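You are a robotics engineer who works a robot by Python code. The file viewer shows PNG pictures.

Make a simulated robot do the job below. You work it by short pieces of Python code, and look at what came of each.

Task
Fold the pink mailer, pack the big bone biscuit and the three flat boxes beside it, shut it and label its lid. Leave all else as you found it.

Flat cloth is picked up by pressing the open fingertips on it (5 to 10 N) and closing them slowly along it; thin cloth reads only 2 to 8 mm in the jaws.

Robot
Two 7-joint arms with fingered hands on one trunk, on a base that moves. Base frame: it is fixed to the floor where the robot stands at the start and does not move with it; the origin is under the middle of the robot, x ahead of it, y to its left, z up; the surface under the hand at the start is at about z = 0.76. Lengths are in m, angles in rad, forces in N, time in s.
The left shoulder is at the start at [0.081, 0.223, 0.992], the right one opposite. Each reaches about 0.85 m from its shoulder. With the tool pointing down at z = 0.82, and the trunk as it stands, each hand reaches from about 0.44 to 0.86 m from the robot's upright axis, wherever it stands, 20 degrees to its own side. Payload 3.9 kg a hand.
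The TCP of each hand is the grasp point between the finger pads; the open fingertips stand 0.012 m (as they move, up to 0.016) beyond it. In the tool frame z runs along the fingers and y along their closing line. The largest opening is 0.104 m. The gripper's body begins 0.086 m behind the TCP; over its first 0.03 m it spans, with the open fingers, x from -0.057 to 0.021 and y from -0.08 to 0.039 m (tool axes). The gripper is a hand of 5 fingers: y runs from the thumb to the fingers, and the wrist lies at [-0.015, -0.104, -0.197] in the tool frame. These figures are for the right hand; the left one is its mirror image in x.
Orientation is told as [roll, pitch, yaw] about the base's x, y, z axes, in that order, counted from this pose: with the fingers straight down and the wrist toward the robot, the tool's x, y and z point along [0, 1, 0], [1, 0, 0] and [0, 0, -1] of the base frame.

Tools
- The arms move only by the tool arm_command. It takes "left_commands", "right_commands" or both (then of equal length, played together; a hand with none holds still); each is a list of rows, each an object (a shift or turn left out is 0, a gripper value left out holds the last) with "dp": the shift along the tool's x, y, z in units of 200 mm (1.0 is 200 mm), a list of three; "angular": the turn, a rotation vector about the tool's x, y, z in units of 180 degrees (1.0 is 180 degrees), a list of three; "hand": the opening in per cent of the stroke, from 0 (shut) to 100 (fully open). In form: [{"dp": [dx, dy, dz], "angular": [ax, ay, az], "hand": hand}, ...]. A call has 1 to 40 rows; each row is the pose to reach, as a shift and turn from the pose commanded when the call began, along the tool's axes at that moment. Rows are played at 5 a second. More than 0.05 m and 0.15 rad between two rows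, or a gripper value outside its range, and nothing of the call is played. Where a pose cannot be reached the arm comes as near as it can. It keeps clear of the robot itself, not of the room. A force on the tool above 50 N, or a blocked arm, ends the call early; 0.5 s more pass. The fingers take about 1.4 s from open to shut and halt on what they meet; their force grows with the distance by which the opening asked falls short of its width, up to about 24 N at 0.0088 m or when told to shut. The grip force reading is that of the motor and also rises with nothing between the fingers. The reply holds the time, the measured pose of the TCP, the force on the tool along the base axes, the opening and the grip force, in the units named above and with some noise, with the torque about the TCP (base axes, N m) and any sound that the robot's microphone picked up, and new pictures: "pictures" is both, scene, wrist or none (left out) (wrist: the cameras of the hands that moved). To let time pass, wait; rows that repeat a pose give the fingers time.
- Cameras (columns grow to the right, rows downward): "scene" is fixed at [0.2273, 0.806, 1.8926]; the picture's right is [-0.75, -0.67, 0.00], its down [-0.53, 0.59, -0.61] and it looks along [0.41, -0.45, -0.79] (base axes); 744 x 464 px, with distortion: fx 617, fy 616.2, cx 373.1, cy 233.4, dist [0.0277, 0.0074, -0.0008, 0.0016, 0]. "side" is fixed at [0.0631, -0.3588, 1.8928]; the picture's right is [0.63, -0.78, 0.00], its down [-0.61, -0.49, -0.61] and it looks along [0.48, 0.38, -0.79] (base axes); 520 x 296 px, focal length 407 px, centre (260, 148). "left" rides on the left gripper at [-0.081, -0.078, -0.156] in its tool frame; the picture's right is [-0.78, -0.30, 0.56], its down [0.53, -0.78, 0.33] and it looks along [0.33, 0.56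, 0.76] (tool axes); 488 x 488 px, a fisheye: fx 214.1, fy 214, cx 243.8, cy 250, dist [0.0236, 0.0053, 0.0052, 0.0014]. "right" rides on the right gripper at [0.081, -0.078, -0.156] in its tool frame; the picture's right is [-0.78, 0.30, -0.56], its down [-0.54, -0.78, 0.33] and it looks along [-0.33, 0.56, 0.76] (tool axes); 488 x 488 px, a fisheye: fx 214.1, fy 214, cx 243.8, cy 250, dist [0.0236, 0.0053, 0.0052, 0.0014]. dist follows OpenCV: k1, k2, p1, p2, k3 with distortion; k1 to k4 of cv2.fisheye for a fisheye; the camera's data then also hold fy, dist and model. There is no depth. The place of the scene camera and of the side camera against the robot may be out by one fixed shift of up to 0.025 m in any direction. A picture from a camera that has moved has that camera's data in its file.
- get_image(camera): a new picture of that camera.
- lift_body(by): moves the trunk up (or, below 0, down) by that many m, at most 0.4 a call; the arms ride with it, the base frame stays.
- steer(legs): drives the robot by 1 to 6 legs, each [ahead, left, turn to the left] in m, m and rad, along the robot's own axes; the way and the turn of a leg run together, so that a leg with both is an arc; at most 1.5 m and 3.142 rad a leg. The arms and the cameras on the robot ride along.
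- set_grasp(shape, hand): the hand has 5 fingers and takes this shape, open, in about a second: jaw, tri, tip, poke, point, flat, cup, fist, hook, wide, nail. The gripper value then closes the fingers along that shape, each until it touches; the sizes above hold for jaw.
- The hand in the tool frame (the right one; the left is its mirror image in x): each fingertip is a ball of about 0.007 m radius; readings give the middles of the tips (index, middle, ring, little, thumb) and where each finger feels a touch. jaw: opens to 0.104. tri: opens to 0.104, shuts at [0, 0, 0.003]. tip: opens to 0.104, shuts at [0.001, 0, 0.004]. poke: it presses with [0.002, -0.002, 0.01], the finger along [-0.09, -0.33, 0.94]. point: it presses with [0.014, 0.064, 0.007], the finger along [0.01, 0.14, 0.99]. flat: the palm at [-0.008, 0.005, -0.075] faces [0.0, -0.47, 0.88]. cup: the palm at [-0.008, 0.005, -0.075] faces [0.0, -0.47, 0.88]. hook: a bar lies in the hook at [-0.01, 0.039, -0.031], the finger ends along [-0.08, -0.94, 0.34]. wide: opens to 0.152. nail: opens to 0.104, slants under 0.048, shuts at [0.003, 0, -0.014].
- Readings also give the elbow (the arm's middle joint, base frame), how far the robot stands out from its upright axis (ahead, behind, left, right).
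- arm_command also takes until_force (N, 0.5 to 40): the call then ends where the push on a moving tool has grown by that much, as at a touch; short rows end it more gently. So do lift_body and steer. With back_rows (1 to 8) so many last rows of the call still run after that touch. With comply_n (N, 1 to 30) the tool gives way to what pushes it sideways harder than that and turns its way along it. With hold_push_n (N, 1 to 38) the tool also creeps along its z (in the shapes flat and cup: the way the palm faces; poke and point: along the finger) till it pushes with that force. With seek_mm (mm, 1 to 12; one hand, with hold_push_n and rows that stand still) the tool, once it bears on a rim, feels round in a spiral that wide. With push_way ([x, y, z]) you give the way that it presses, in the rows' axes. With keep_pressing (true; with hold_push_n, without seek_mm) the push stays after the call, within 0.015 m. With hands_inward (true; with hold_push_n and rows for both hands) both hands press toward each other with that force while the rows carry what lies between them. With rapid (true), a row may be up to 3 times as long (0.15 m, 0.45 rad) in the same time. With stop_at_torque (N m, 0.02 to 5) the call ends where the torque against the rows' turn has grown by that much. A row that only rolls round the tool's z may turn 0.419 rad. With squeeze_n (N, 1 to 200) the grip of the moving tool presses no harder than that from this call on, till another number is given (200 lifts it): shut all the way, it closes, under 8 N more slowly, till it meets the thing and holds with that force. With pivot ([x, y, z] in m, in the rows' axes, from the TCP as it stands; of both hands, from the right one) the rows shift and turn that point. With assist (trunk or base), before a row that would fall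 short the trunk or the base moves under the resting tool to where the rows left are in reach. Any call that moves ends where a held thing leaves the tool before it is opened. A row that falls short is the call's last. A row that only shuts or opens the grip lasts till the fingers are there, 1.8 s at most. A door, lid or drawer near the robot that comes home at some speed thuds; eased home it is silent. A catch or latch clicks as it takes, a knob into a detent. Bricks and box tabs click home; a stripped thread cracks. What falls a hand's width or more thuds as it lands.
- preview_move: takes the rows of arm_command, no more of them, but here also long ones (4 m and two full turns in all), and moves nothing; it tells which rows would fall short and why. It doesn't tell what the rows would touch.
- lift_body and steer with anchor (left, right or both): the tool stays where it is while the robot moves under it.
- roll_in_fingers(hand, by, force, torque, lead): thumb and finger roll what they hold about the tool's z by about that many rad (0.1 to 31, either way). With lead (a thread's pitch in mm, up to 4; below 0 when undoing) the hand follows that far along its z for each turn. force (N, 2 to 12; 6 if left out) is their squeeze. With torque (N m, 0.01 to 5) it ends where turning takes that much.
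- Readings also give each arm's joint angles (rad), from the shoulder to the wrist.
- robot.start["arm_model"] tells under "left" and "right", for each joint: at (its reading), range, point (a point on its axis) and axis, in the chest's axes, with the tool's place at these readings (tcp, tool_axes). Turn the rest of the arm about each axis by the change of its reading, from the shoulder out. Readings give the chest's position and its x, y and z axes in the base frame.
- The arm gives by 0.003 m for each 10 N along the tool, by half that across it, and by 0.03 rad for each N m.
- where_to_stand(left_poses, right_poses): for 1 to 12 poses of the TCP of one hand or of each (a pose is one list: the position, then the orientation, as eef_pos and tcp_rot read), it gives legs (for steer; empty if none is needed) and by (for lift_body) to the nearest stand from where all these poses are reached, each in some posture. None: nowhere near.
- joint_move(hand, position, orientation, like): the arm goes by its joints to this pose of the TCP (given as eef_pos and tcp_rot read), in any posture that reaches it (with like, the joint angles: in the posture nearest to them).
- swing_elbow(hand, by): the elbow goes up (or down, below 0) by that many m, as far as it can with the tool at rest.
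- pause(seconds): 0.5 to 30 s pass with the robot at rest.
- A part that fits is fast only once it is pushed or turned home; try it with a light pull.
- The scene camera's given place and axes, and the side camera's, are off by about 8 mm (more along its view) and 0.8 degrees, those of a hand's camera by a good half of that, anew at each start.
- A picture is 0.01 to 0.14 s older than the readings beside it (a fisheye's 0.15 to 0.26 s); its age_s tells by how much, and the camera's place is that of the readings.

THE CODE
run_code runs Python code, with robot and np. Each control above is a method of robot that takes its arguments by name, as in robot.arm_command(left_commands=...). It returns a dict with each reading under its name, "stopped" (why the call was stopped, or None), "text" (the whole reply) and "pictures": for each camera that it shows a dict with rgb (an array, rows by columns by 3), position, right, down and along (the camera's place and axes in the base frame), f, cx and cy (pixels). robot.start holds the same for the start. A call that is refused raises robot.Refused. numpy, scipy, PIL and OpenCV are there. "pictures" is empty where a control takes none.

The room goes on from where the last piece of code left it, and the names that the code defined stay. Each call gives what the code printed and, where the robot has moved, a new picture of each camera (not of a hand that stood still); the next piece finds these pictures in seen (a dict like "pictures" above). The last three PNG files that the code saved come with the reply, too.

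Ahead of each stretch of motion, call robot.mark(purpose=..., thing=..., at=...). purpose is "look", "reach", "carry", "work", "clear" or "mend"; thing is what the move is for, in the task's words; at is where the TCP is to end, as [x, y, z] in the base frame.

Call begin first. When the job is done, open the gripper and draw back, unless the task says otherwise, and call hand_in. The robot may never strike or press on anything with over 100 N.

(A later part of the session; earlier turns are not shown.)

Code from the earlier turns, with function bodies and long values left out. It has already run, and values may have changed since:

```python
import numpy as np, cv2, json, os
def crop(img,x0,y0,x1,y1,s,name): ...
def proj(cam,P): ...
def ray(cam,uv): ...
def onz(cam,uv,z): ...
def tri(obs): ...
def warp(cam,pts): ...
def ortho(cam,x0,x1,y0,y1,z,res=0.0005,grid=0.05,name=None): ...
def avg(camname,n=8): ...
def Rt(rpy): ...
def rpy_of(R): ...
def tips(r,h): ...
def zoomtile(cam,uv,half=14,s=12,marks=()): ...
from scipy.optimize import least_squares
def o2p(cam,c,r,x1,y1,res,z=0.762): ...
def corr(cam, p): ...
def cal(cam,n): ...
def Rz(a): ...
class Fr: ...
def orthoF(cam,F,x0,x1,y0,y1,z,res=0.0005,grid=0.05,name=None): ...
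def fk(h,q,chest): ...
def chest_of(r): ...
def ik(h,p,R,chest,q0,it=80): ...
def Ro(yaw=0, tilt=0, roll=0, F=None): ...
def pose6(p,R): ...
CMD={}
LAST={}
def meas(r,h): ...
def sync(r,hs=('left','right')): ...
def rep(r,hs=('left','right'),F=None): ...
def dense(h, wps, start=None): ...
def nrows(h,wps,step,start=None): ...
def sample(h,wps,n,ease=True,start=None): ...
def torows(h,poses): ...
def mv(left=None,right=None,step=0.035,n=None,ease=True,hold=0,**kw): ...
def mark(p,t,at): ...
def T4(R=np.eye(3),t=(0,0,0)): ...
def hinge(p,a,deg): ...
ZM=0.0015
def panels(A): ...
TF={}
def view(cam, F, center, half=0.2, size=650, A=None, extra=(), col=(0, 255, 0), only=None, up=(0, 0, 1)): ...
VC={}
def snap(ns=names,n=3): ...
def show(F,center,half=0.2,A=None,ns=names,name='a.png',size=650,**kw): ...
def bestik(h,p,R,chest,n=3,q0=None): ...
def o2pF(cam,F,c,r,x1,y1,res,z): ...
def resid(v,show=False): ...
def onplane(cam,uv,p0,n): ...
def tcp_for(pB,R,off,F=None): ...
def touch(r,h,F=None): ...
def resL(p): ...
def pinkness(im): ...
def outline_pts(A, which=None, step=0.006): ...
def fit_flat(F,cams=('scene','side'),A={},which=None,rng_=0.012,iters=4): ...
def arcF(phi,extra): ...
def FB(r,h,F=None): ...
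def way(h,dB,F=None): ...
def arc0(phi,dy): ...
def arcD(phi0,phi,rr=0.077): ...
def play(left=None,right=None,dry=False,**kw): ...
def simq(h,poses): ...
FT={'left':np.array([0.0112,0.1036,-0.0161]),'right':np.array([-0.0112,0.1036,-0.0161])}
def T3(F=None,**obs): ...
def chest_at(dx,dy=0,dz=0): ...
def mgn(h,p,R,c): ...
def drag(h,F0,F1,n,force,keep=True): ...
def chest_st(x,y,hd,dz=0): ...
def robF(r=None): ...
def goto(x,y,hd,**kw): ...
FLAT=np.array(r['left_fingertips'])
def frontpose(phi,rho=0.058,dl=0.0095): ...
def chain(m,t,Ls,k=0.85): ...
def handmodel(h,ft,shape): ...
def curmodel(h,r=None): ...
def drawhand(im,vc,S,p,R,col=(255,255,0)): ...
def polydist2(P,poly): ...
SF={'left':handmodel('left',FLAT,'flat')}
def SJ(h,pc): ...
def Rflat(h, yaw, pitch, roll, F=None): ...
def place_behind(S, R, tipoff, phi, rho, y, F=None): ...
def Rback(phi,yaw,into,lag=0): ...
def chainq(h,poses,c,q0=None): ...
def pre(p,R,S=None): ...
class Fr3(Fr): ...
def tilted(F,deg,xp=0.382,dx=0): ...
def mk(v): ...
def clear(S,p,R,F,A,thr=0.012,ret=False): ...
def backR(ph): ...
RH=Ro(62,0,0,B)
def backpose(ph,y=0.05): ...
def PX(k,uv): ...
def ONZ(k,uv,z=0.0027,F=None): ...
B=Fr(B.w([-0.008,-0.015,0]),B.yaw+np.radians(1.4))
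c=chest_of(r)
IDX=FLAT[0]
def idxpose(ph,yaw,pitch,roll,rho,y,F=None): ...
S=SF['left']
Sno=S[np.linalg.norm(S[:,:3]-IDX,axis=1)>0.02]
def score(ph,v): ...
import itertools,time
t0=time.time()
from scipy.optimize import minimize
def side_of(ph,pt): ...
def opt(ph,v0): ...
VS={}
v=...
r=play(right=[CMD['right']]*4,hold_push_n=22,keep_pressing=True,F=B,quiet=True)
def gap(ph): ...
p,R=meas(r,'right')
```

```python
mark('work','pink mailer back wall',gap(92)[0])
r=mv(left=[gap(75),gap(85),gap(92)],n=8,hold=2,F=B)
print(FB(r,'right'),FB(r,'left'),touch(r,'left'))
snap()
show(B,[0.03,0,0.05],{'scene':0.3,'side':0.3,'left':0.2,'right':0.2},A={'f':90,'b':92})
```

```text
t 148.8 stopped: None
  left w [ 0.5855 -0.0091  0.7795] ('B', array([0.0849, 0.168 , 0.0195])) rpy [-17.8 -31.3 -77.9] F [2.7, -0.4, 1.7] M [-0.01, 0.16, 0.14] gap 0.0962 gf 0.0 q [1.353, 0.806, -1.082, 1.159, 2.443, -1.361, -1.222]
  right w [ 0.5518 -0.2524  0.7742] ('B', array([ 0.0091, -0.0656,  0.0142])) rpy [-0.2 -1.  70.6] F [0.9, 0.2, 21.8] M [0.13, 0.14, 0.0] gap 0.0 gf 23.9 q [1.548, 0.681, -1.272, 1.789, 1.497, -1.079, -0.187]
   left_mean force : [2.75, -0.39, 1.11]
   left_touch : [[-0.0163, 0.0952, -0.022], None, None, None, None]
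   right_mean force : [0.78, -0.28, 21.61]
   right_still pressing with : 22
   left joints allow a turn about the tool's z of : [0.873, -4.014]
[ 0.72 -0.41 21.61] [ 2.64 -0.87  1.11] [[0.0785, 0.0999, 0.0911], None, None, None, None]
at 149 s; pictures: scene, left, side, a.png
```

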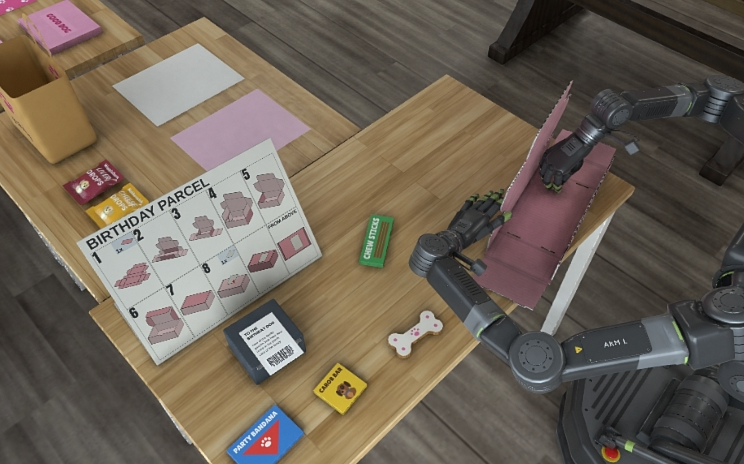

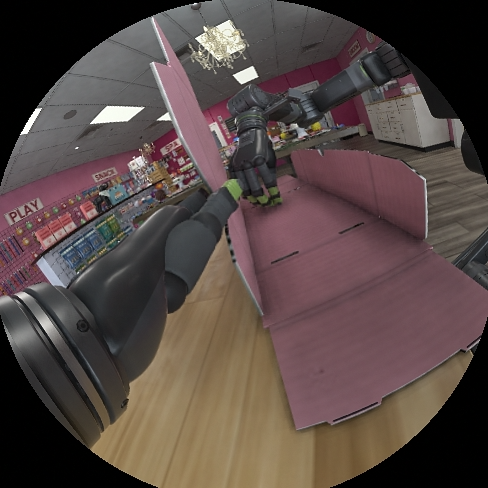

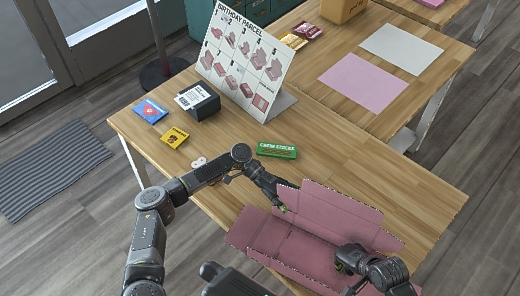

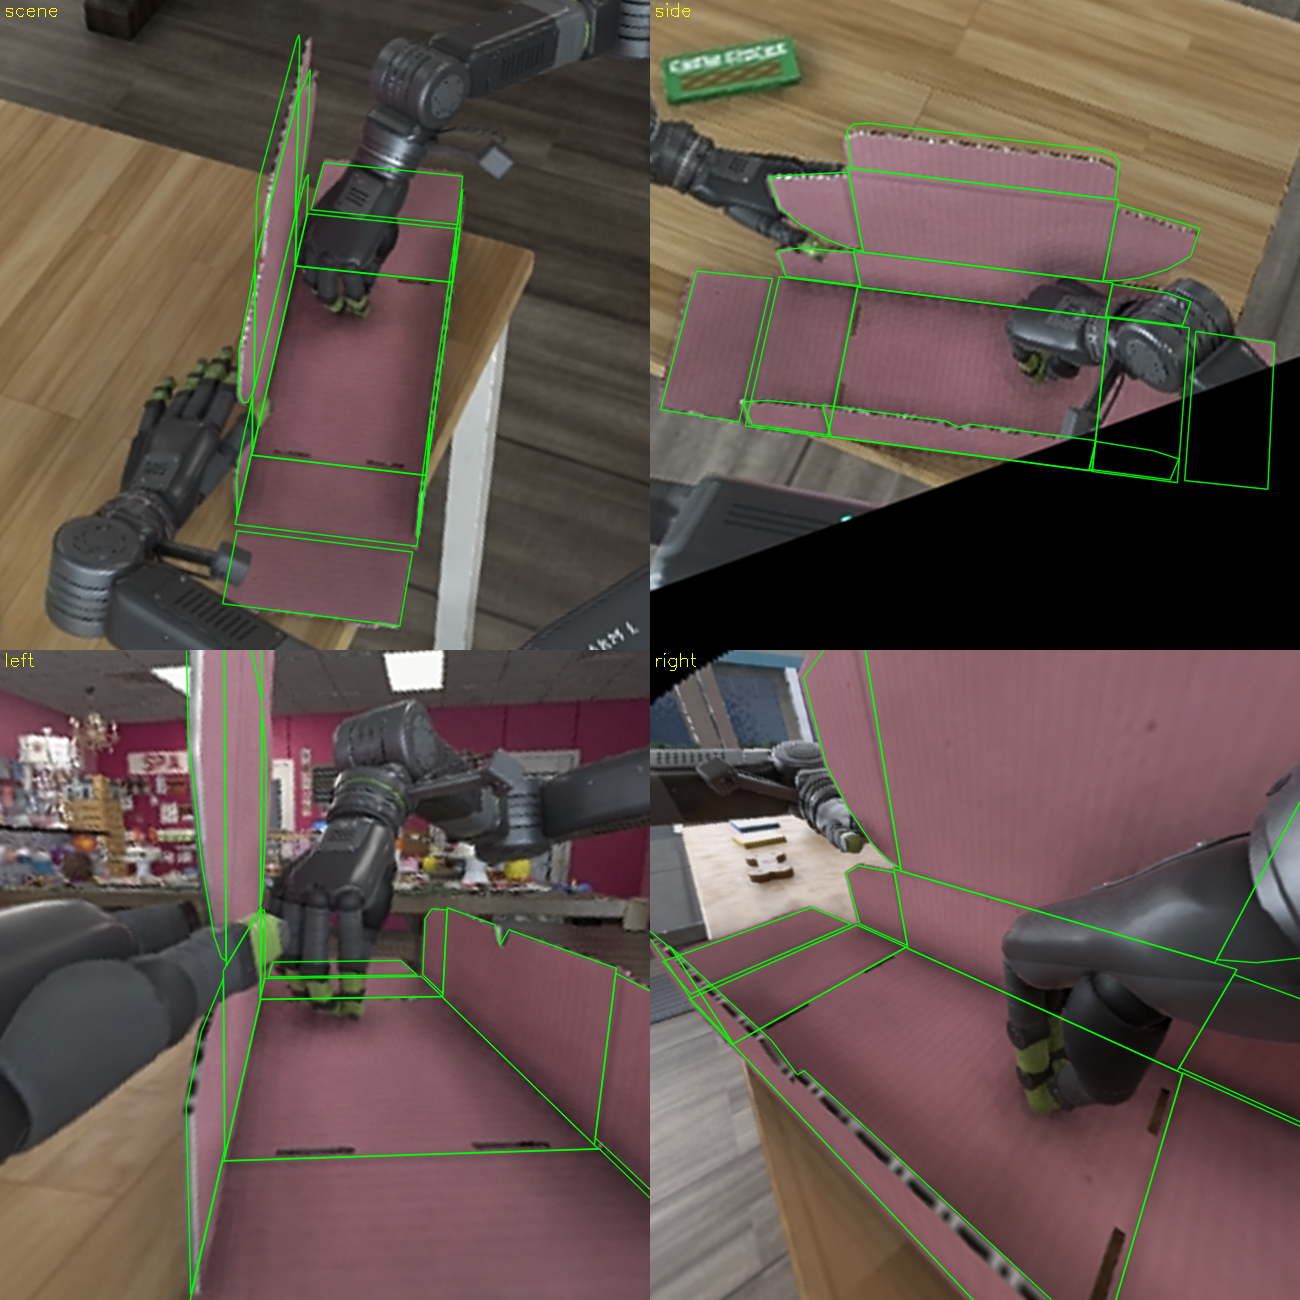

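```python
def backpose(ph,y=0.05,rho=None):
    R=backR(ph); rho=rho or np.interp(ph,[30,40,55,70,85,100,131],[0.16,0.16,0.15,0.135,0.125,0.115,0.11])
    p,dl=place_behind(SF['left'],R,FT['left'],ph,rho,y,B); return (p,R)
pg,Rg=gap(45)
Rx=Rflat('left',-92,8,18,B)
w1=(tcp_for([0.170,0.116,0.046],Rx,IDX,B),Rx)
pe,Re=backpose(42)
w2=(tcp_for([0.205,0.112,0.056],Rx,IDX,B),Rx)
print(B.l(pg+Rg@IDX),B.l(pe+Re@IDX),B.l(pe+Re@FLAT[4]))
rows2=sample('left',[w1,w2,(pe,Re)],8,False,start=(pg,Rg))
for w in [(pg,Rg)]+rows2:
    print(B.l(w[0]+w[1]@FLAT[4]).round(3),mgn('left',w[0],w[1],c),[clear(SF['left'],w[0],w[1],B,{'f':90,'b':ph},0.004) for ph in (40,45,50)])
print(chainq('left',[CMD['left'],gap(75),gap(60),gap(45),w1,w2,(pe,Re)]+[backpose(x) for x in (55,70,85,100,115,131)],c,r['left_joint angles']))
for ph in (45,55,70,85,100,115,131):
    p,R=backpose(ph); o=clear(SF['left'],p,R,B,{'f':90,'b':ph},ret=True); k=min(('b','lid','wL','beL'),key=lambda k:o[k][0]); print(ph,k,o[k][1],o[k][2].round(3),clear(SF['left'],p,R,B,{'f':90,'b':ph}))
```

```text
[0.1477 0.099  0.0581] [0.2077 0.0581 0.0724] [0.1744 0.101  0.0748]
[0.124 0.146 0.072] 0.34/0.86 ['b:idx+2 lid:idx-8 wL:idx-8', 'lid:idx+0 wL:idx+0', 'beL:thumb+3']
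[0.126 0.154 0.063] 0.36/0.86 ['lid:idx+1 beL:thumb+3 wL:idx+0', 'beL:thumb-1', 'beL:thumb-4']
[0.132 0.159 0.057] 0.37/0.86 ['beL:thumb-2', 'beL:thumb-5', 'beL:thumb-2']
[0.14  0.162 0.054] 0.39/0.87 ['beL:thumb-1', 'beL:thumb+1', '']
[0.158 0.16  0.057] 0.26/0.90 ['', '', '']
[0.177 0.158 0.064] X17 ['', '', '']
[0.18  0.15  0.068] X10 ['', '', '']
[0.18  0.129 0.072] 0.30/0.90 ['wL:thumb+1', '', '']
[0.174 0.101 0.075] 0.56/0.86 ['lid:thumb-4 wL:thumb-3', '', '']
(['0.37/0.85', '0.33/0.86', '0.34/0.86', '0.40/0.87', 'X17', 'X1426', 'X1220', 'X1193', 'X1097', 'X1002', 'X922', 'X875'], array([ 2.35, -0.4 , -1.37,  0.03,  1.6 , -2.01, -2.64]))
45 lid thumb [ 0.201  0.102 -0.007] lid:thumb-1 wL:thumb+0
55 lid thumb [ 0.211  0.104 -0.008] lid:thumb-0 wL:thumb+1
70 lid thumb [ 0.223  0.106 -0.007] lid:thumb-1 wL:thumb-0
85 lid thumb [ 0.235  0.107 -0.008] lid:thumb-0 wL:thumb+0
100 lid thumb [ 0.239  0.105 -0.007] lid:thumb-1 wL:thumb-0
115 lid thumb [ 0.243  0.104 -0.007] lid:thumb-1 wL:thumb+0
131 lid thumb [ 0.244  0.103 -0.008] lid:thumb-1 wL:thumb+1
at 149 s; pictures: none, as the robot has not moved
```

```python
TH=FLAT[4]
def thp(pt,yaw,pitch,roll): R=Rflat('left',yaw,pitch,roll,B); return (tcp_for(pt,R,TH,B),R)
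wps=[gap(75),gap(60),gap(48),thp([0.143,0.160,0.064],-90,8,24),thp([0.166,0.157,0.060],-83,7,16),thp([0.176,0.128,0.067],-83,6,12),thp([0.178,0.101,0.072],-85,6,11)]
rows2=sample('left',wps,14,True)
for w in rows2:
    print(B.l(w[0]+w[1]@TH).round(3),mgn('left',w[0],w[1],c),[clear(SF['left'],w[0],w[1],B,{'f':90,'b':ph},0.004) for ph in (40,45,50)])
r_=play(left=rows2,dry=True)
```

```text
[0.066 0.148 0.096] 0.44/0.84 ['lid:lit-6 wL:lit-8', 'lid:lit-1 wL:lit-7', 'lid:ring-3 wL:ring-4']
[0.076 0.148 0.095] 0.41/0.84 ['lid:lit-0 wL:lit-7', 'lid:ring-4 wL:ring-5', 'lid:ring-7 wL:ring-7']
[0.087 0.148 0.094] 0.37/0.84 ['lid:ring-6 wL:ring-7', 'lid:ring-4 wL:ring-5', 'lid:mid-3 wL:mid-6']
[0.101 0.147 0.089] 0.35/0.85 ['lid:mid-1 wL:mid-3', 'lid:mid-9 wL:mid-10', 'lid:mid-2 wL:mid-2']
[0.117 0.146 0.079] 0.33/0.86 ['lid:idx-0 wL:idx-4', 'b:idx+2 lid:idx-8 wL:idx-10', 'b:idx+3 lid:idx-3 wL:idx-2']
[0.129 0.151 0.07 ] 0.36/0.86 ['lid:idx-3 wL:idx-3', '', 'beL:thumb+4']
[0.139 0.159 0.065] 0.39/0.86 ['', '', '']
[0.148 0.16  0.063] 0.44/0.86 ['', '', '']
[0.157 0.159 0.061] 0.48/0.86 ['wL:thumb+1', '', '']
[0.165 0.157 0.06 ] 0.53/0.85 ['wL:thumb+2', '', '']
[0.173 0.145 0.063] 0.55/0.86 ['wL:thumb+4', '', '']
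[0.176 0.125 0.068] 0.57/0.86 ['wL:thumb+3', '', '']
[0.178 0.11  0.071] 0.57/0.86 ['lid:thumb+1 wL:thumb+2', '', '']
[0.178 0.101 0.072] 0.57/0.87 ['lid:thumb+0 wL:thumb+1', '', '']
PREVIEW 14 rows: every row is in reach
left fingertips at the last pose, as now bent (base frame): [[0.728, -0.094, 0.828], [0.754, -0.099, 0.825], [0.77, -0.084, 0.816], [0.785, -0.052, 0.816], [0.688, -0.059, 0.833]]
at 149 s; pictures: scene, side
```

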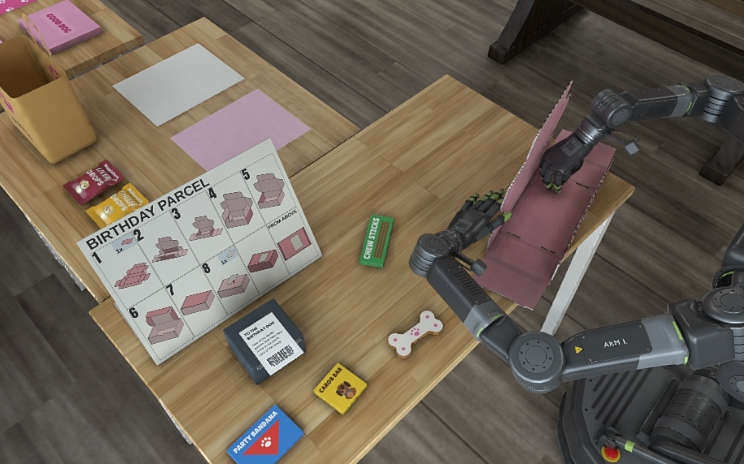

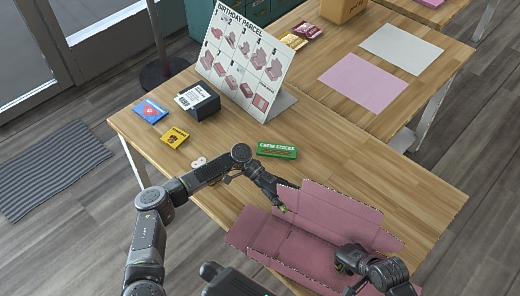

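```python
mark('mend','pink mailer back wall (thumb out of the gap)',rows2[-1][0])
r=play(left=rows2[:8],F=B)
print(FB(r,'right'),FB(r,'left'),touch(r,'left'))
snap()
show(B,[0.08,0,0.05],{'scene':0.3,'side':0.3,'left':0.2,'right':0.2},A={'f':90,'b':45})
```

```text
t 151.6 stopped: None
  left w [0.6537 0.0229 0.7449] ('B', array([ 0.1577,  0.1876, -0.0151])) rpy [-24.7 -26.9 -63.6] F [0.3, 0.0, 0.2] M [0.04, 0.0, 0.0] gap 0.0962 gf 0.0 q [1.417, 0.63, -1.091, 0.705, 2.382, -1.436, -1.213]
  right w [ 0.5518 -0.2524  0.7742] ('B', array([ 0.0091, -0.0656,  0.0142])) rpy [-0.2 -0.9 70.6] F [0.6, -0.3, 21.6] M [0.12, 0.09, 0.01] gap 0.0 gf 23.9 q [1.548, 0.681, -1.272, 1.791, 1.497, -1.079, -0.187]
   right_still pressing with : 22
   left joints allow a turn about the tool's z of : [0.175, -3.142]
[ 0.54 -0.4  21.6 ] [ 0.3  -0.05  0.2 ] None
at 152 s; pictures: scene, left, side, a.png
```

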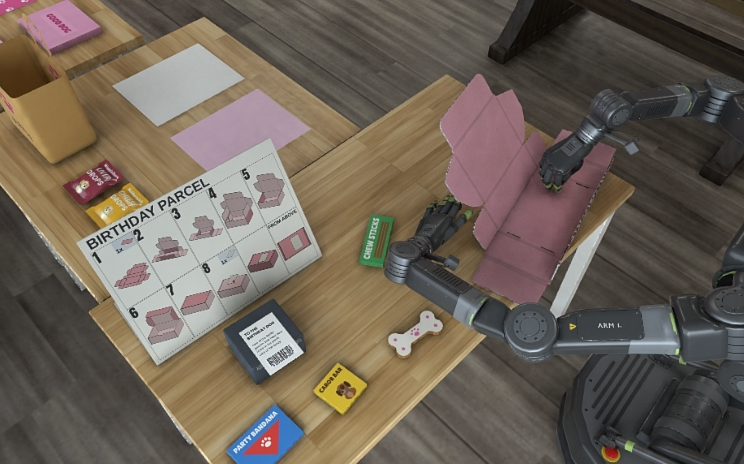

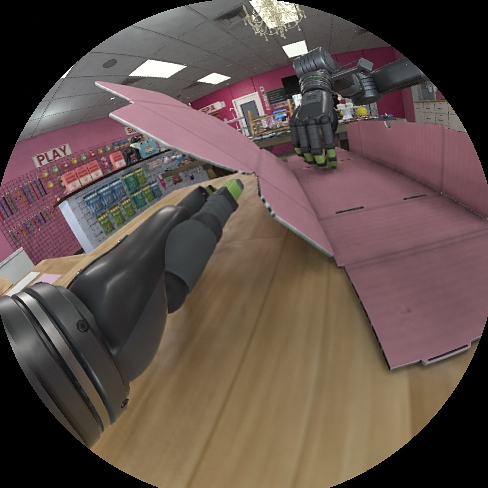

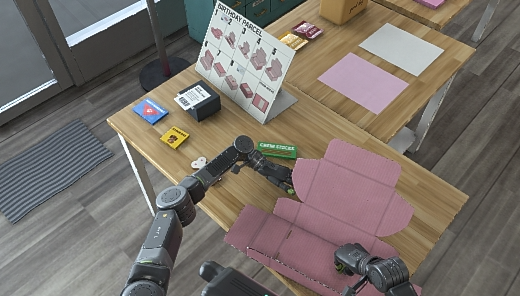

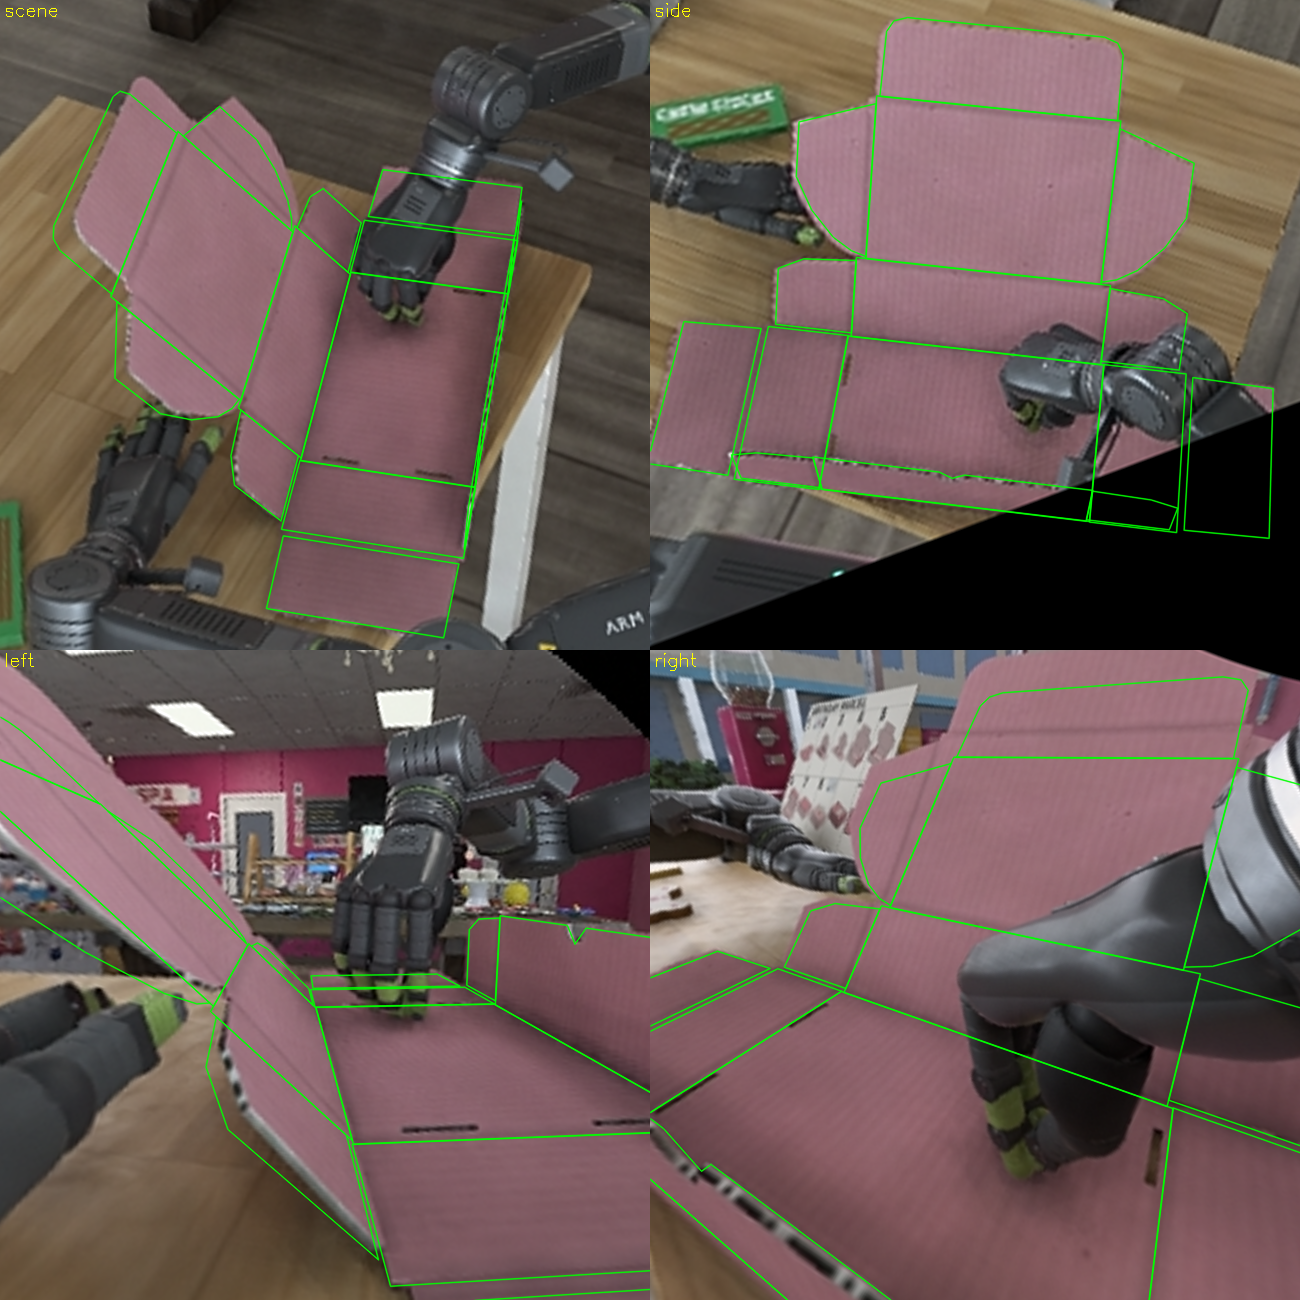

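```python
pm,Rm=meas(LAST['r'],'right'); CMD['right']=(pm+[-0.0015,0,-0.0088],RH)
RH2=Ro(78,16,0,B); pH2=B.w([-0.036,-0.194,0.0147])
for ph in (120,128,131,134): print(ph,clear(curmodel('right'),pH2,RH2,B,{'f':90,'b':ph}))
print(mgn('right',pH2,RH2,c))
rr=sample('right',[(pm+[0,0,0.016],RH),(B.w([-0.03,-0.178,0.034]),Ro(76,14,0,B)),(pH2+[0,0,0.007],RH2)],8)
pe,Re=backpose(48)
ll=sample('left',[thp([0.160,0.150,0.068],-85,7,18),thp([0.166,0.125,0.076],-86,6,17),(pe,Re)],8)
for w in ll: print(B.l(w[0]+w[1]@TH).round(3),clear(SF['left'],w[0],w[1],B,{'f':90,'b':50},0.008))
mark('reach','pink mailer right side panel (hold it down)',pH2)
r=play(left=ll,right=rr,F=B)
sync(r,('right',))
mark('work','pink mailer right side panel (hold it down)',pH2)
r=play(right=[CMD['right']]*5,hold_push_n=27,keep_pressing=True,F=B)
print(FB(r,'right'),FB(r,'left'),touch(r,'left'))
snap()
show(B,[0.03,-0.05,0.05],{'scene':0.3,'side':0.3,'left':0.2,'right':0.2},A={'f':90,'b':50})
```

```text
120 oR:idx+2 iR:thumb+8 table:idx+4
128 oR:idx+2 iR:thumb+8 table:idx+4
131 wR:mid+9 oR:idx+2 iR:thumb+8 table:idx+4
134 wR:mid+5 oR:idx+2 iR:thumb+8 table:idx+4
0.68/0.86
[0.152 0.158 0.064] 
[0.157 0.154 0.066] 
[0.161 0.148 0.069] 
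[0.164 0.137 0.072] 
[0.166 0.125 0.076] 
[0.168 0.115 0.081] wL:thumb+8
[0.169 0.107 0.086] lid:thumb+5 wL:thumb+6
[0.17  0.102 0.089] lid:thumb+4 wL:thumb+5
t 154.2 stopped: None
  left w [ 0.6922 -0.0337  0.7692] ('B', array([0.1857, 0.1251, 0.0092])) rpy [-19.1 -31.  -65.7] F [0.0, 0.1, 0.0] M [-0.01, 0.01, -0.04] gap 0.0962 gf 0.0 q [1.48, 0.52, -1.098, 0.665, 2.388, -1.339, -1.25]
  right w [ 0.5299 -0.3892  0.7783] ('B', array([-0.0365, -0.1964,  0.0183])) rpy [ -0.3 -16.   88.2] F [-0.1, 0.5, 0.4] M [-0.01, 0.04, -0.03] gap 0.0 gf 24.1 q [1.3, 1.025, -1.009, 1.695, 2.1, -1.178, -1.07]
   left joints allow a turn about the tool's z of : [0.175, -3.142]
   right joints allow a turn about the tool's z of : [3.491, -2.269]
t 155.4 stopped: None
  left w [ 0.6918 -0.0344  0.7696] ('B', array([0.1851, 0.1245, 0.0096])) rpy [-19.  -30.9 -65.6] F [-0.1, 0.6, -0.1] M [0.0, 0.02, -0.01] gap 0.0962 gf 0.1 q [1.478, 0.511, -1.098, 0.646, 2.388, -1.346, -1.258]
  right w [ 0.5307 -0.3845  0.7734] ('B', array([-0.0349, -0.1919,  0.0134])) rpy [ -0.7 -16.6  88.1] F [-3.1, -7.1, 26.9] M [0.02, 0.17, 0.04] gap 0.0 gf 24.2 q [1.278, 1.011, -1.005, 1.682, 2.093, -1.161, -1.086]
   left_mean force : [-0.08, 0.16, -0.2]
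   right_mean force : [-1.04, -3.47, 12.19]
   right_still pressing with : 27
   right joints allow a turn about the tool's z of : [3.491, -2.269]
[-1.63 -3.23 12.19] [-0.05  0.17 -0.2 ] None
at 155 s; pictures: scene, right, left, side, a.png
```

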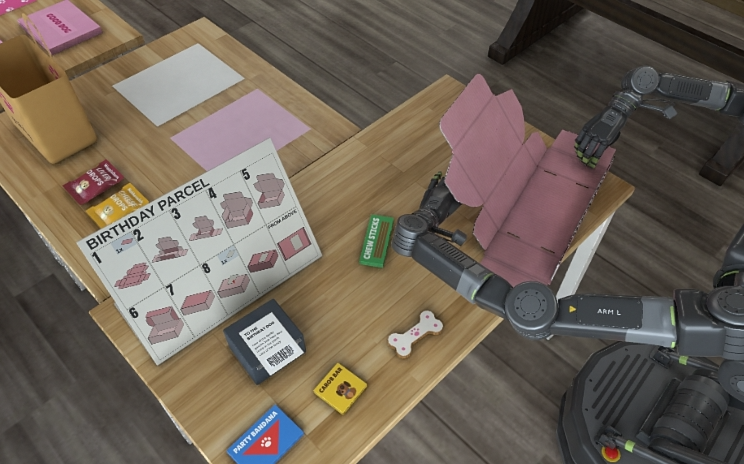

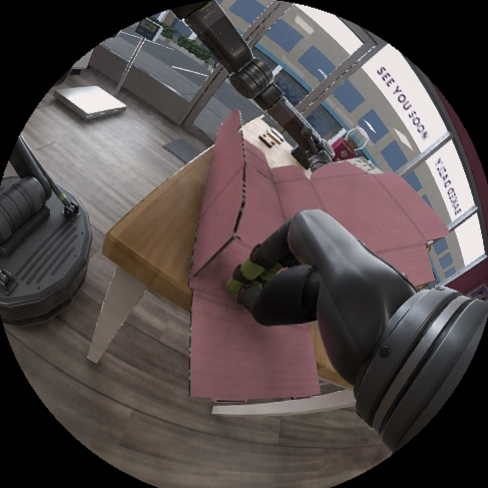

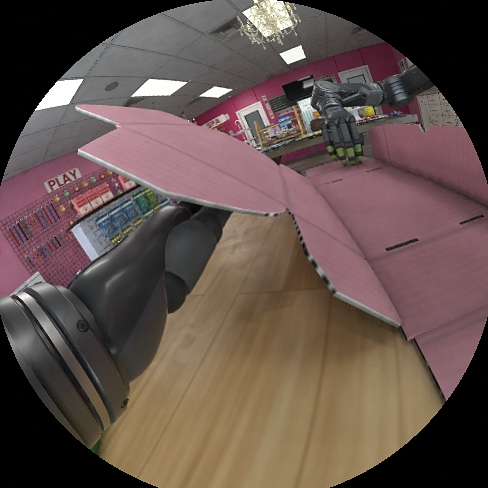

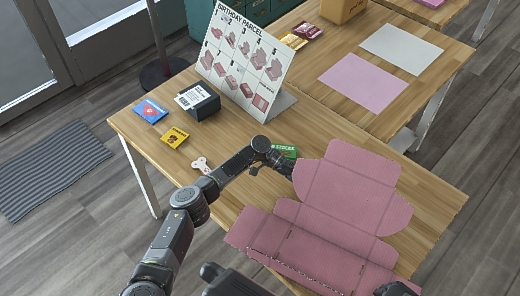

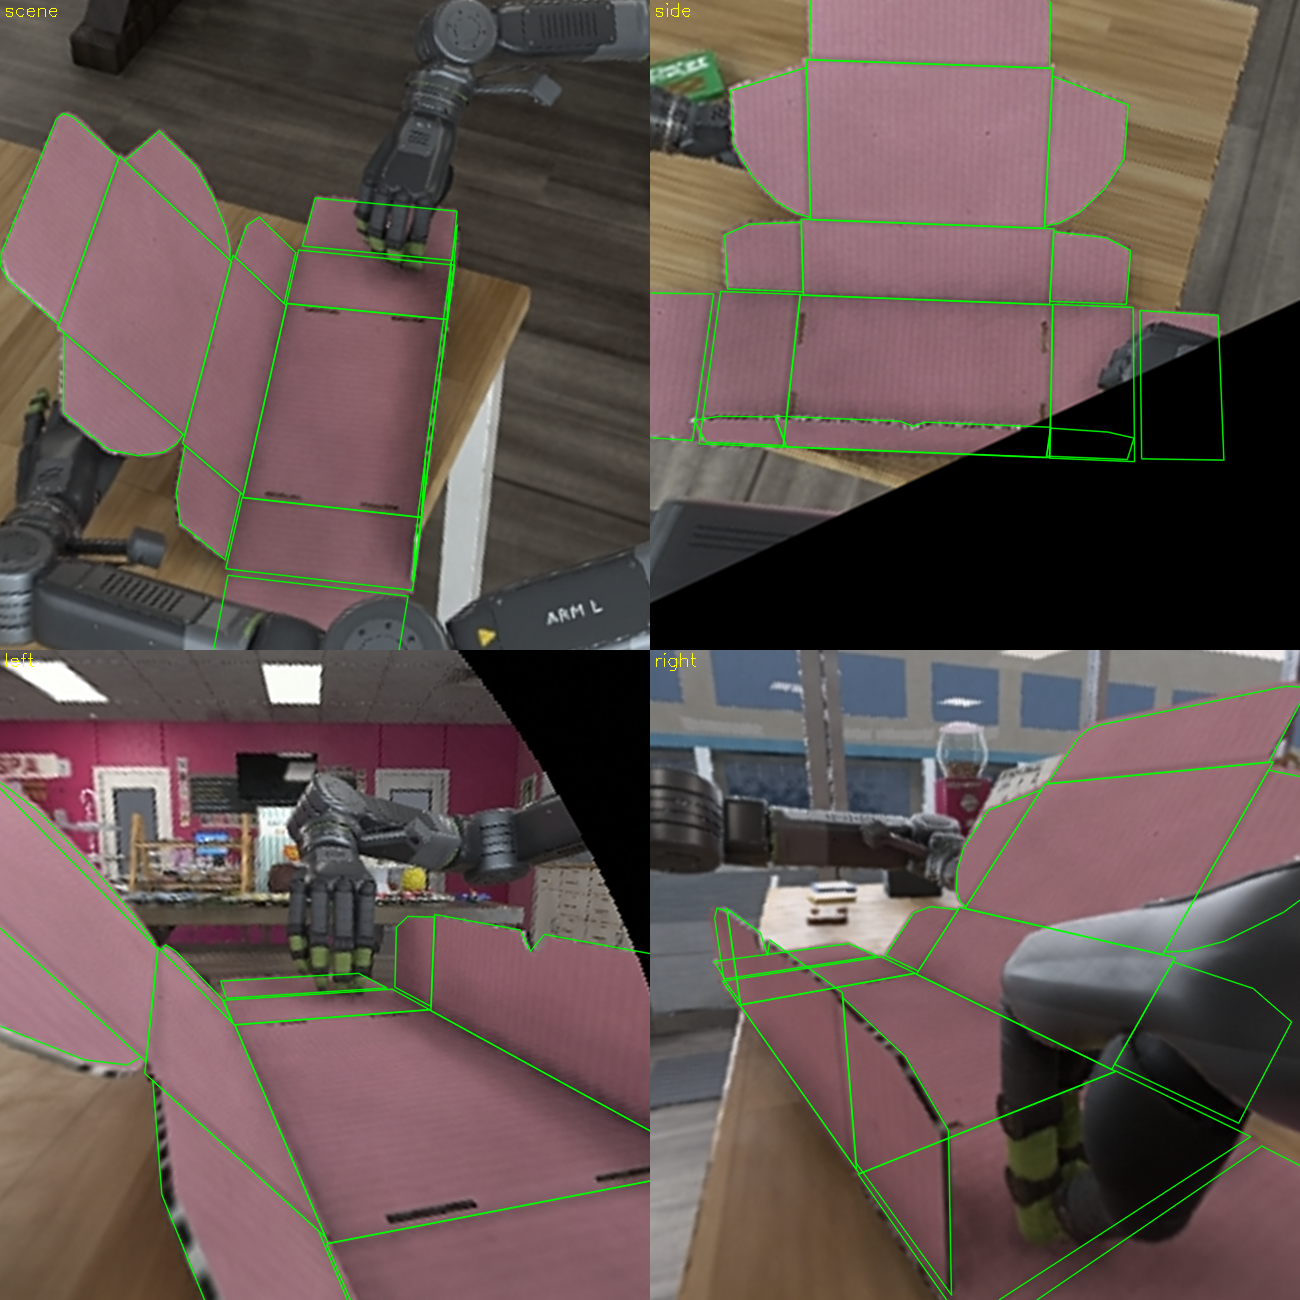

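```python
def bp(ph): return backpose(ph,0.05,np.interp(ph,[48,55,70,85,100,115,135],[0.155,0.148,0.128,0.112,0.102,0.098,0.096]))
phs=(53,59,66,73,80,87,94,101,108,115,121,126,130)
rows=[bp(x) for x in phs]
print([clear(SF['left'],*w,B,{'f':90,'b':x},0.012) for x,w in zip(phs,rows)][::3])
mark('work','pink mailer back wall',rows[-1][0])
r=play(left=rows+[rows[-1]]*2,F=B)
print(FB(r,'right'),FB(r,'left'),touch(r,'left'))
snap()
show(B,[0.0,0,0.08],{'scene':0.3,'side':0.3,'left':0.2,'right':0.2},A={'f':90,'b':127,'lid':6})
```

```text
['lid:thumb-0 wL:thumb+0', 'lid:thumb-1 wL:thumb+0', 'lid:thumb-0 wL:thumb+1', 'lid:thumb-1 wL:thumb+0', 'lid:thumb-0 wL:thumb+1']
t 159.7 stopped: None
  left w [ 0.5055 -0.0456  0.8143] ('B', array([-0.0002,  0.1461,  0.0543])) rpy [-27.1 -13.2 -70.8] F [0.3, 0.6, 1.5] M [-0.11, 0.05, 0.06] gap 0.0962 gf 0.0 q [1.489, 0.956, -1.213, 1.628, 2.274, -1.21, -0.63]
  right w [ 0.531  -0.3837  0.7733] ('B', array([-0.0344, -0.1912,  0.0133])) rpy [ -0.6 -16.7  88.1] F [-2.1, -5.8, 25.6] M [0.07, 0.13, 0.02] gap 0.0 gf 24.2 q [1.278, 1.007, -1.005, 1.679, 2.093, -1.162, -1.086]
   left_mean force : [0.63, 0.12, 0.8]
   left_touch : [None, None, None, None, [-0.0455, 0.0585, -0.0389]]
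   right_mean force : [-2.38, -5.35, 25.44]
   right_still pressing with : 27
   right_touch : [[0.006, 0.0015, 0.0061], None, None, None, None]
   left joints allow a turn about the tool's z of : [2.094, -4.014]
[-3.28 -4.85 25.44] [0.64 0.01 0.8 ] [None, None, None, None, [-0.0157, 0.0988, 0.1216]]
at 160 s; pictures: scene, left, side, a.png
```

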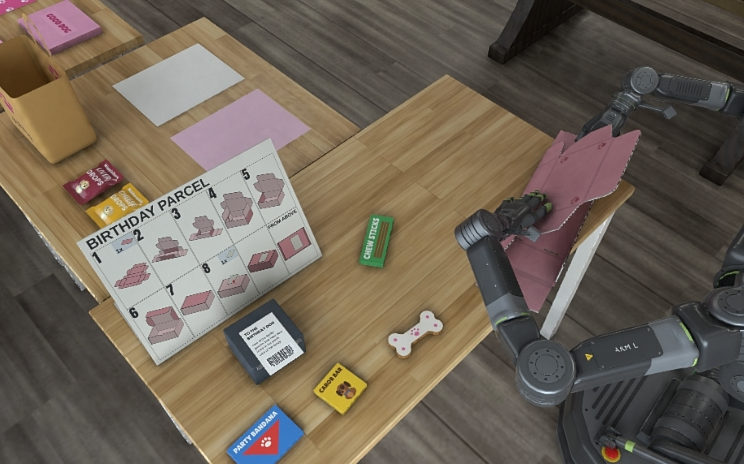

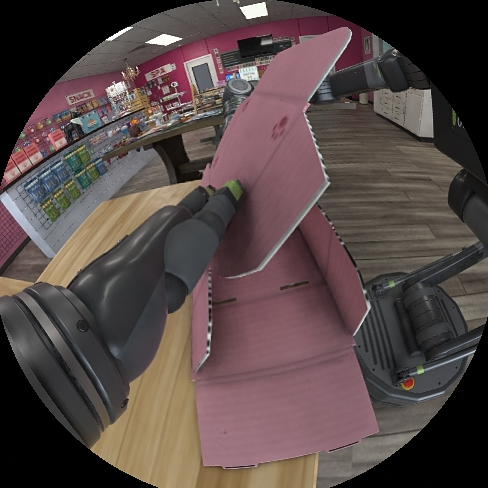

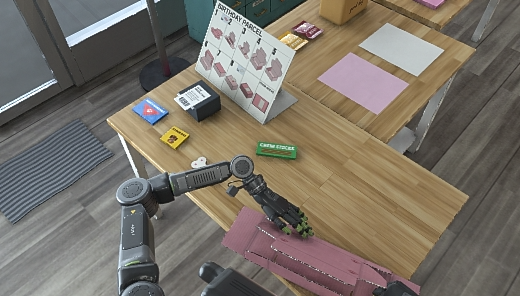

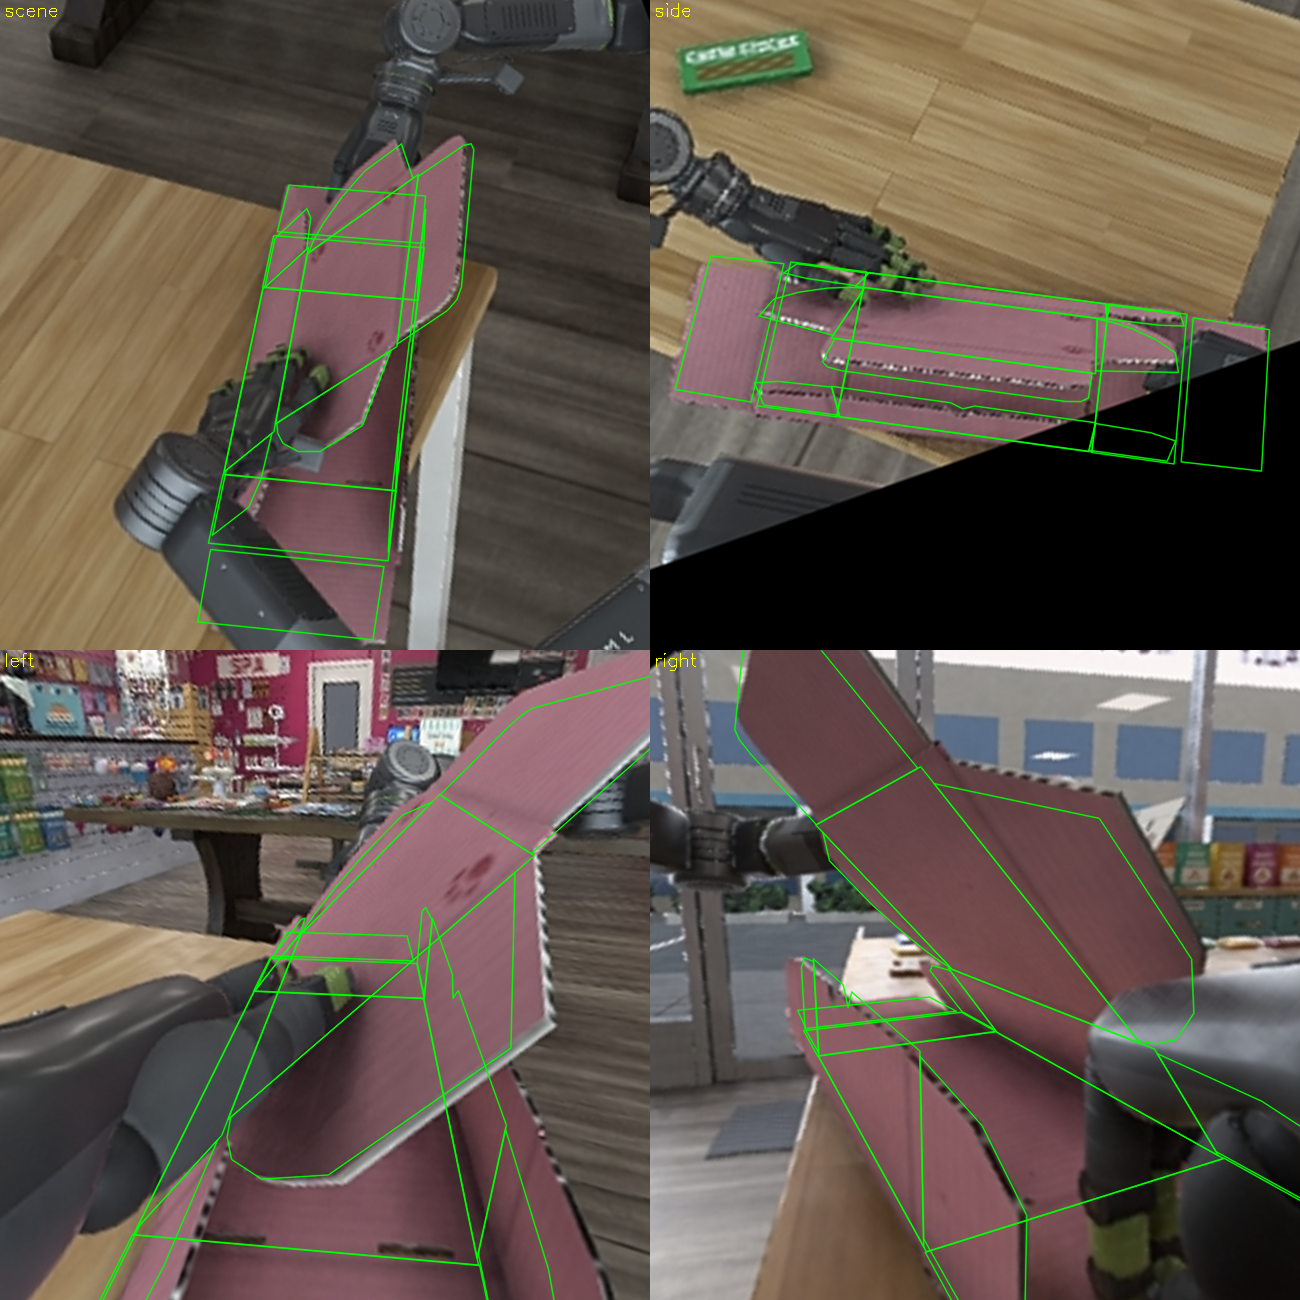

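```python
def fitpts(obs,F,A,free,pose=True,show_=True):
    # obs: (cam, panel, (x,y) flat, (u,v) in a.png)
    def unpack(v):
        Fn=Fr(F.w([v[0],v[1],0]),F.yaw+v[2]) if pose else F; An=dict(A)
        for i,k in enumerate(free): An[k]=A.get(k,0)+np.degrees(v[3+i])
        return Fn,An
    def res(v):
        Fn,An=unpack(v); panels(An); out=[]
        for cn,pn,xy,uv in obs:
            P=Fn.w((TF[pn]@[xy[0],xy[1],ZM,1])[:3]); vc=VC[cn]; d=(P-vc['position'])@vc['along']
            out+=list((proj(vc,P)-PX(cn,uv))*d/vc['f']*1000)
        return np.r_[out,v*0.5]
    s=least_squares(res,np.zeros(3+len(free)),loss='soft_l1',f_scale=2); Fn,An=unpack(s.x)
    print('o',Fn.o.round(4),'yaw',round(np.degrees(Fn.yaw),2),{k:round(An[k],1) for k in free},'res',res(s.x)[:2*len(obs)].round(0).reshape(-1,2).tolist()); return Fn,An
obs=[('scene','wR',(.279,-.181),(395,141)),('right','wR',(.279,-.181),(1121,795)),('right','lid',(.31,-.111),(937,745)),
('scene','wL',(.279,.181),(362,424)),('side','wL',(.279,.181),(762,315)),('left','wL',(.279,.181),(554,1025)),('left','wL',(.228,.181),(345,1183)),('left','lid',(.31,.111),(535,853)),
('left','base',(-.0265,.116),(380,1248)),('left','base',(-.058,.116),(455,1251)),('scene','base',(-.0265,.116),(347,482)),('scene','base',(-.058,.116),(381,485)),('scene','iL',(-.074,.283),(385,640)),('side','iL',(-.074,.283),(668,398)),('scene','iR',(.074,-.283),(288,184)),('side','iR',(.074,-.283),(1268,326)),('left','base',(.0265,.116),(264,1240))]
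B1,A1=fitpts(obs,B,{'f':90,'b':127,'lid':4},['b','lid'])
show(B1,[0.0,0,0.08],{'scene':0.3,'side':0.3,'left':0.25,'right':0.2},A=A1)
```

```text
o [ 0.5258 -0.1873  0.76  ] yaw 11.38 {'b': np.float64(125.3), 'lid': np.float64(4.5)} res [[-0.0, -1.0], [-2.0, 0.0], [-1.0, 1.0], [2.0, -1.0], [-6.0, -0.0], [-4.0, 0.0], [0.0, -2.0], [1.0, -6.0], [-2.0, -1.0], [-4.0, -0.0], [-0.0, -0.0], [0.0, -1.0], [1.0, 2.0], [2.0, 2.0], [-1.0, 4.0], [-4.0, 1.0], [-1.0, -1.0]]
at 160 s; pictures: a.png
```

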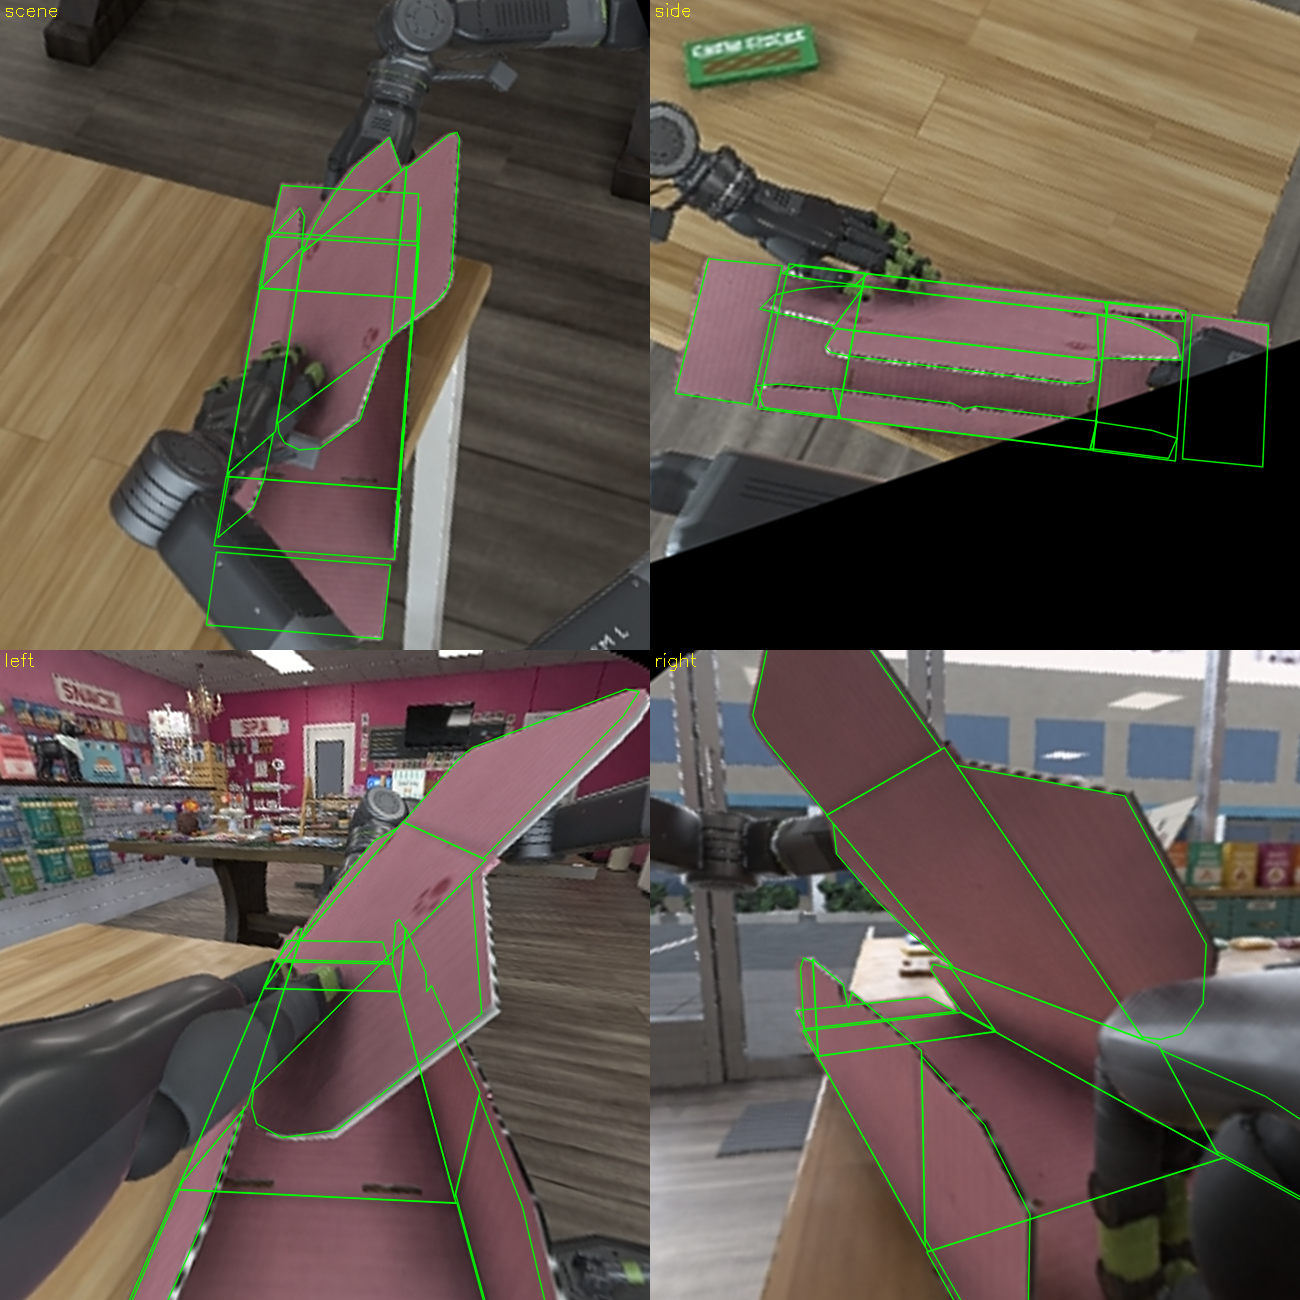

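```python
B=B1
p,R=meas(LAST['r'],'left')
print([ (ph,clear(SF['left'],p,R,B,{'f':90,'b':ph},0.004)) for ph in (126,127,128,129)])
print(clear(curmodel('right'),*meas(LAST['r'],'right'),B,{'f':90,'b':129.5,'lid':5}))
rows=[bp(x) for x in (131.5,131.5,131.5,126,118,110,102,94,87,80)]
mark('work','pink mailer back wall',rows[-1][0])
r=play(left=rows,F=B)
print(FB(r,'right'),FB(r,'left'),touch(r,'left'))
snap()
show(B,[0.03,0,0.08],{'scene':0.3,'side':0.3,'left':0.25,'right':0.2},A={'f':90,'b':88})
```

```text
[(126, 'lid:thumb-2 wL:thumb+1'), (127, 'lid:thumb+1 wL:thumb+3'), (128, 'lid:thumb+4'), (129, '')]
wR:mid+9 oR:idx+0 iR:thumb+8 table:idx+3
t 162.4 stopped: None
  left w [ 0.6005 -0.0356  0.8213] ('B', array([0.1032, 0.134 , 0.0613])) rpy [-42.3 -22.5 -59.5] F [-0.6, 0.2, 0.1] M [-0.01, 0.02, -0.02] gap 0.0962 gf 0.0 q [1.457, 0.703, -1.131, 1.026, 2.475, -1.407, -0.775]
  right w [ 0.5311 -0.3836  0.7732] ('B', array([-0.0335, -0.1935,  0.0132])) rpy [ -0.6 -16.7  88.1] F [-2.0, -5.0, 25.3] M [0.07, 0.15, 0.06] gap 0.0 gf 23.7 q [1.276, 1.005, -1.007, 1.677, 2.093, -1.161, -1.089]
   right_still pressing with : 27
   right_touch : [[0.006, 0.0025, 0.006], None, None, None, None]
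   left joints allow a turn about the tool's z of : [0.524, -2.967]
[-2.95 -4.51 25.3 ] [-0.55  0.31  0.1 ] None
at 162 s; pictures: scene, left, side, a.png
```

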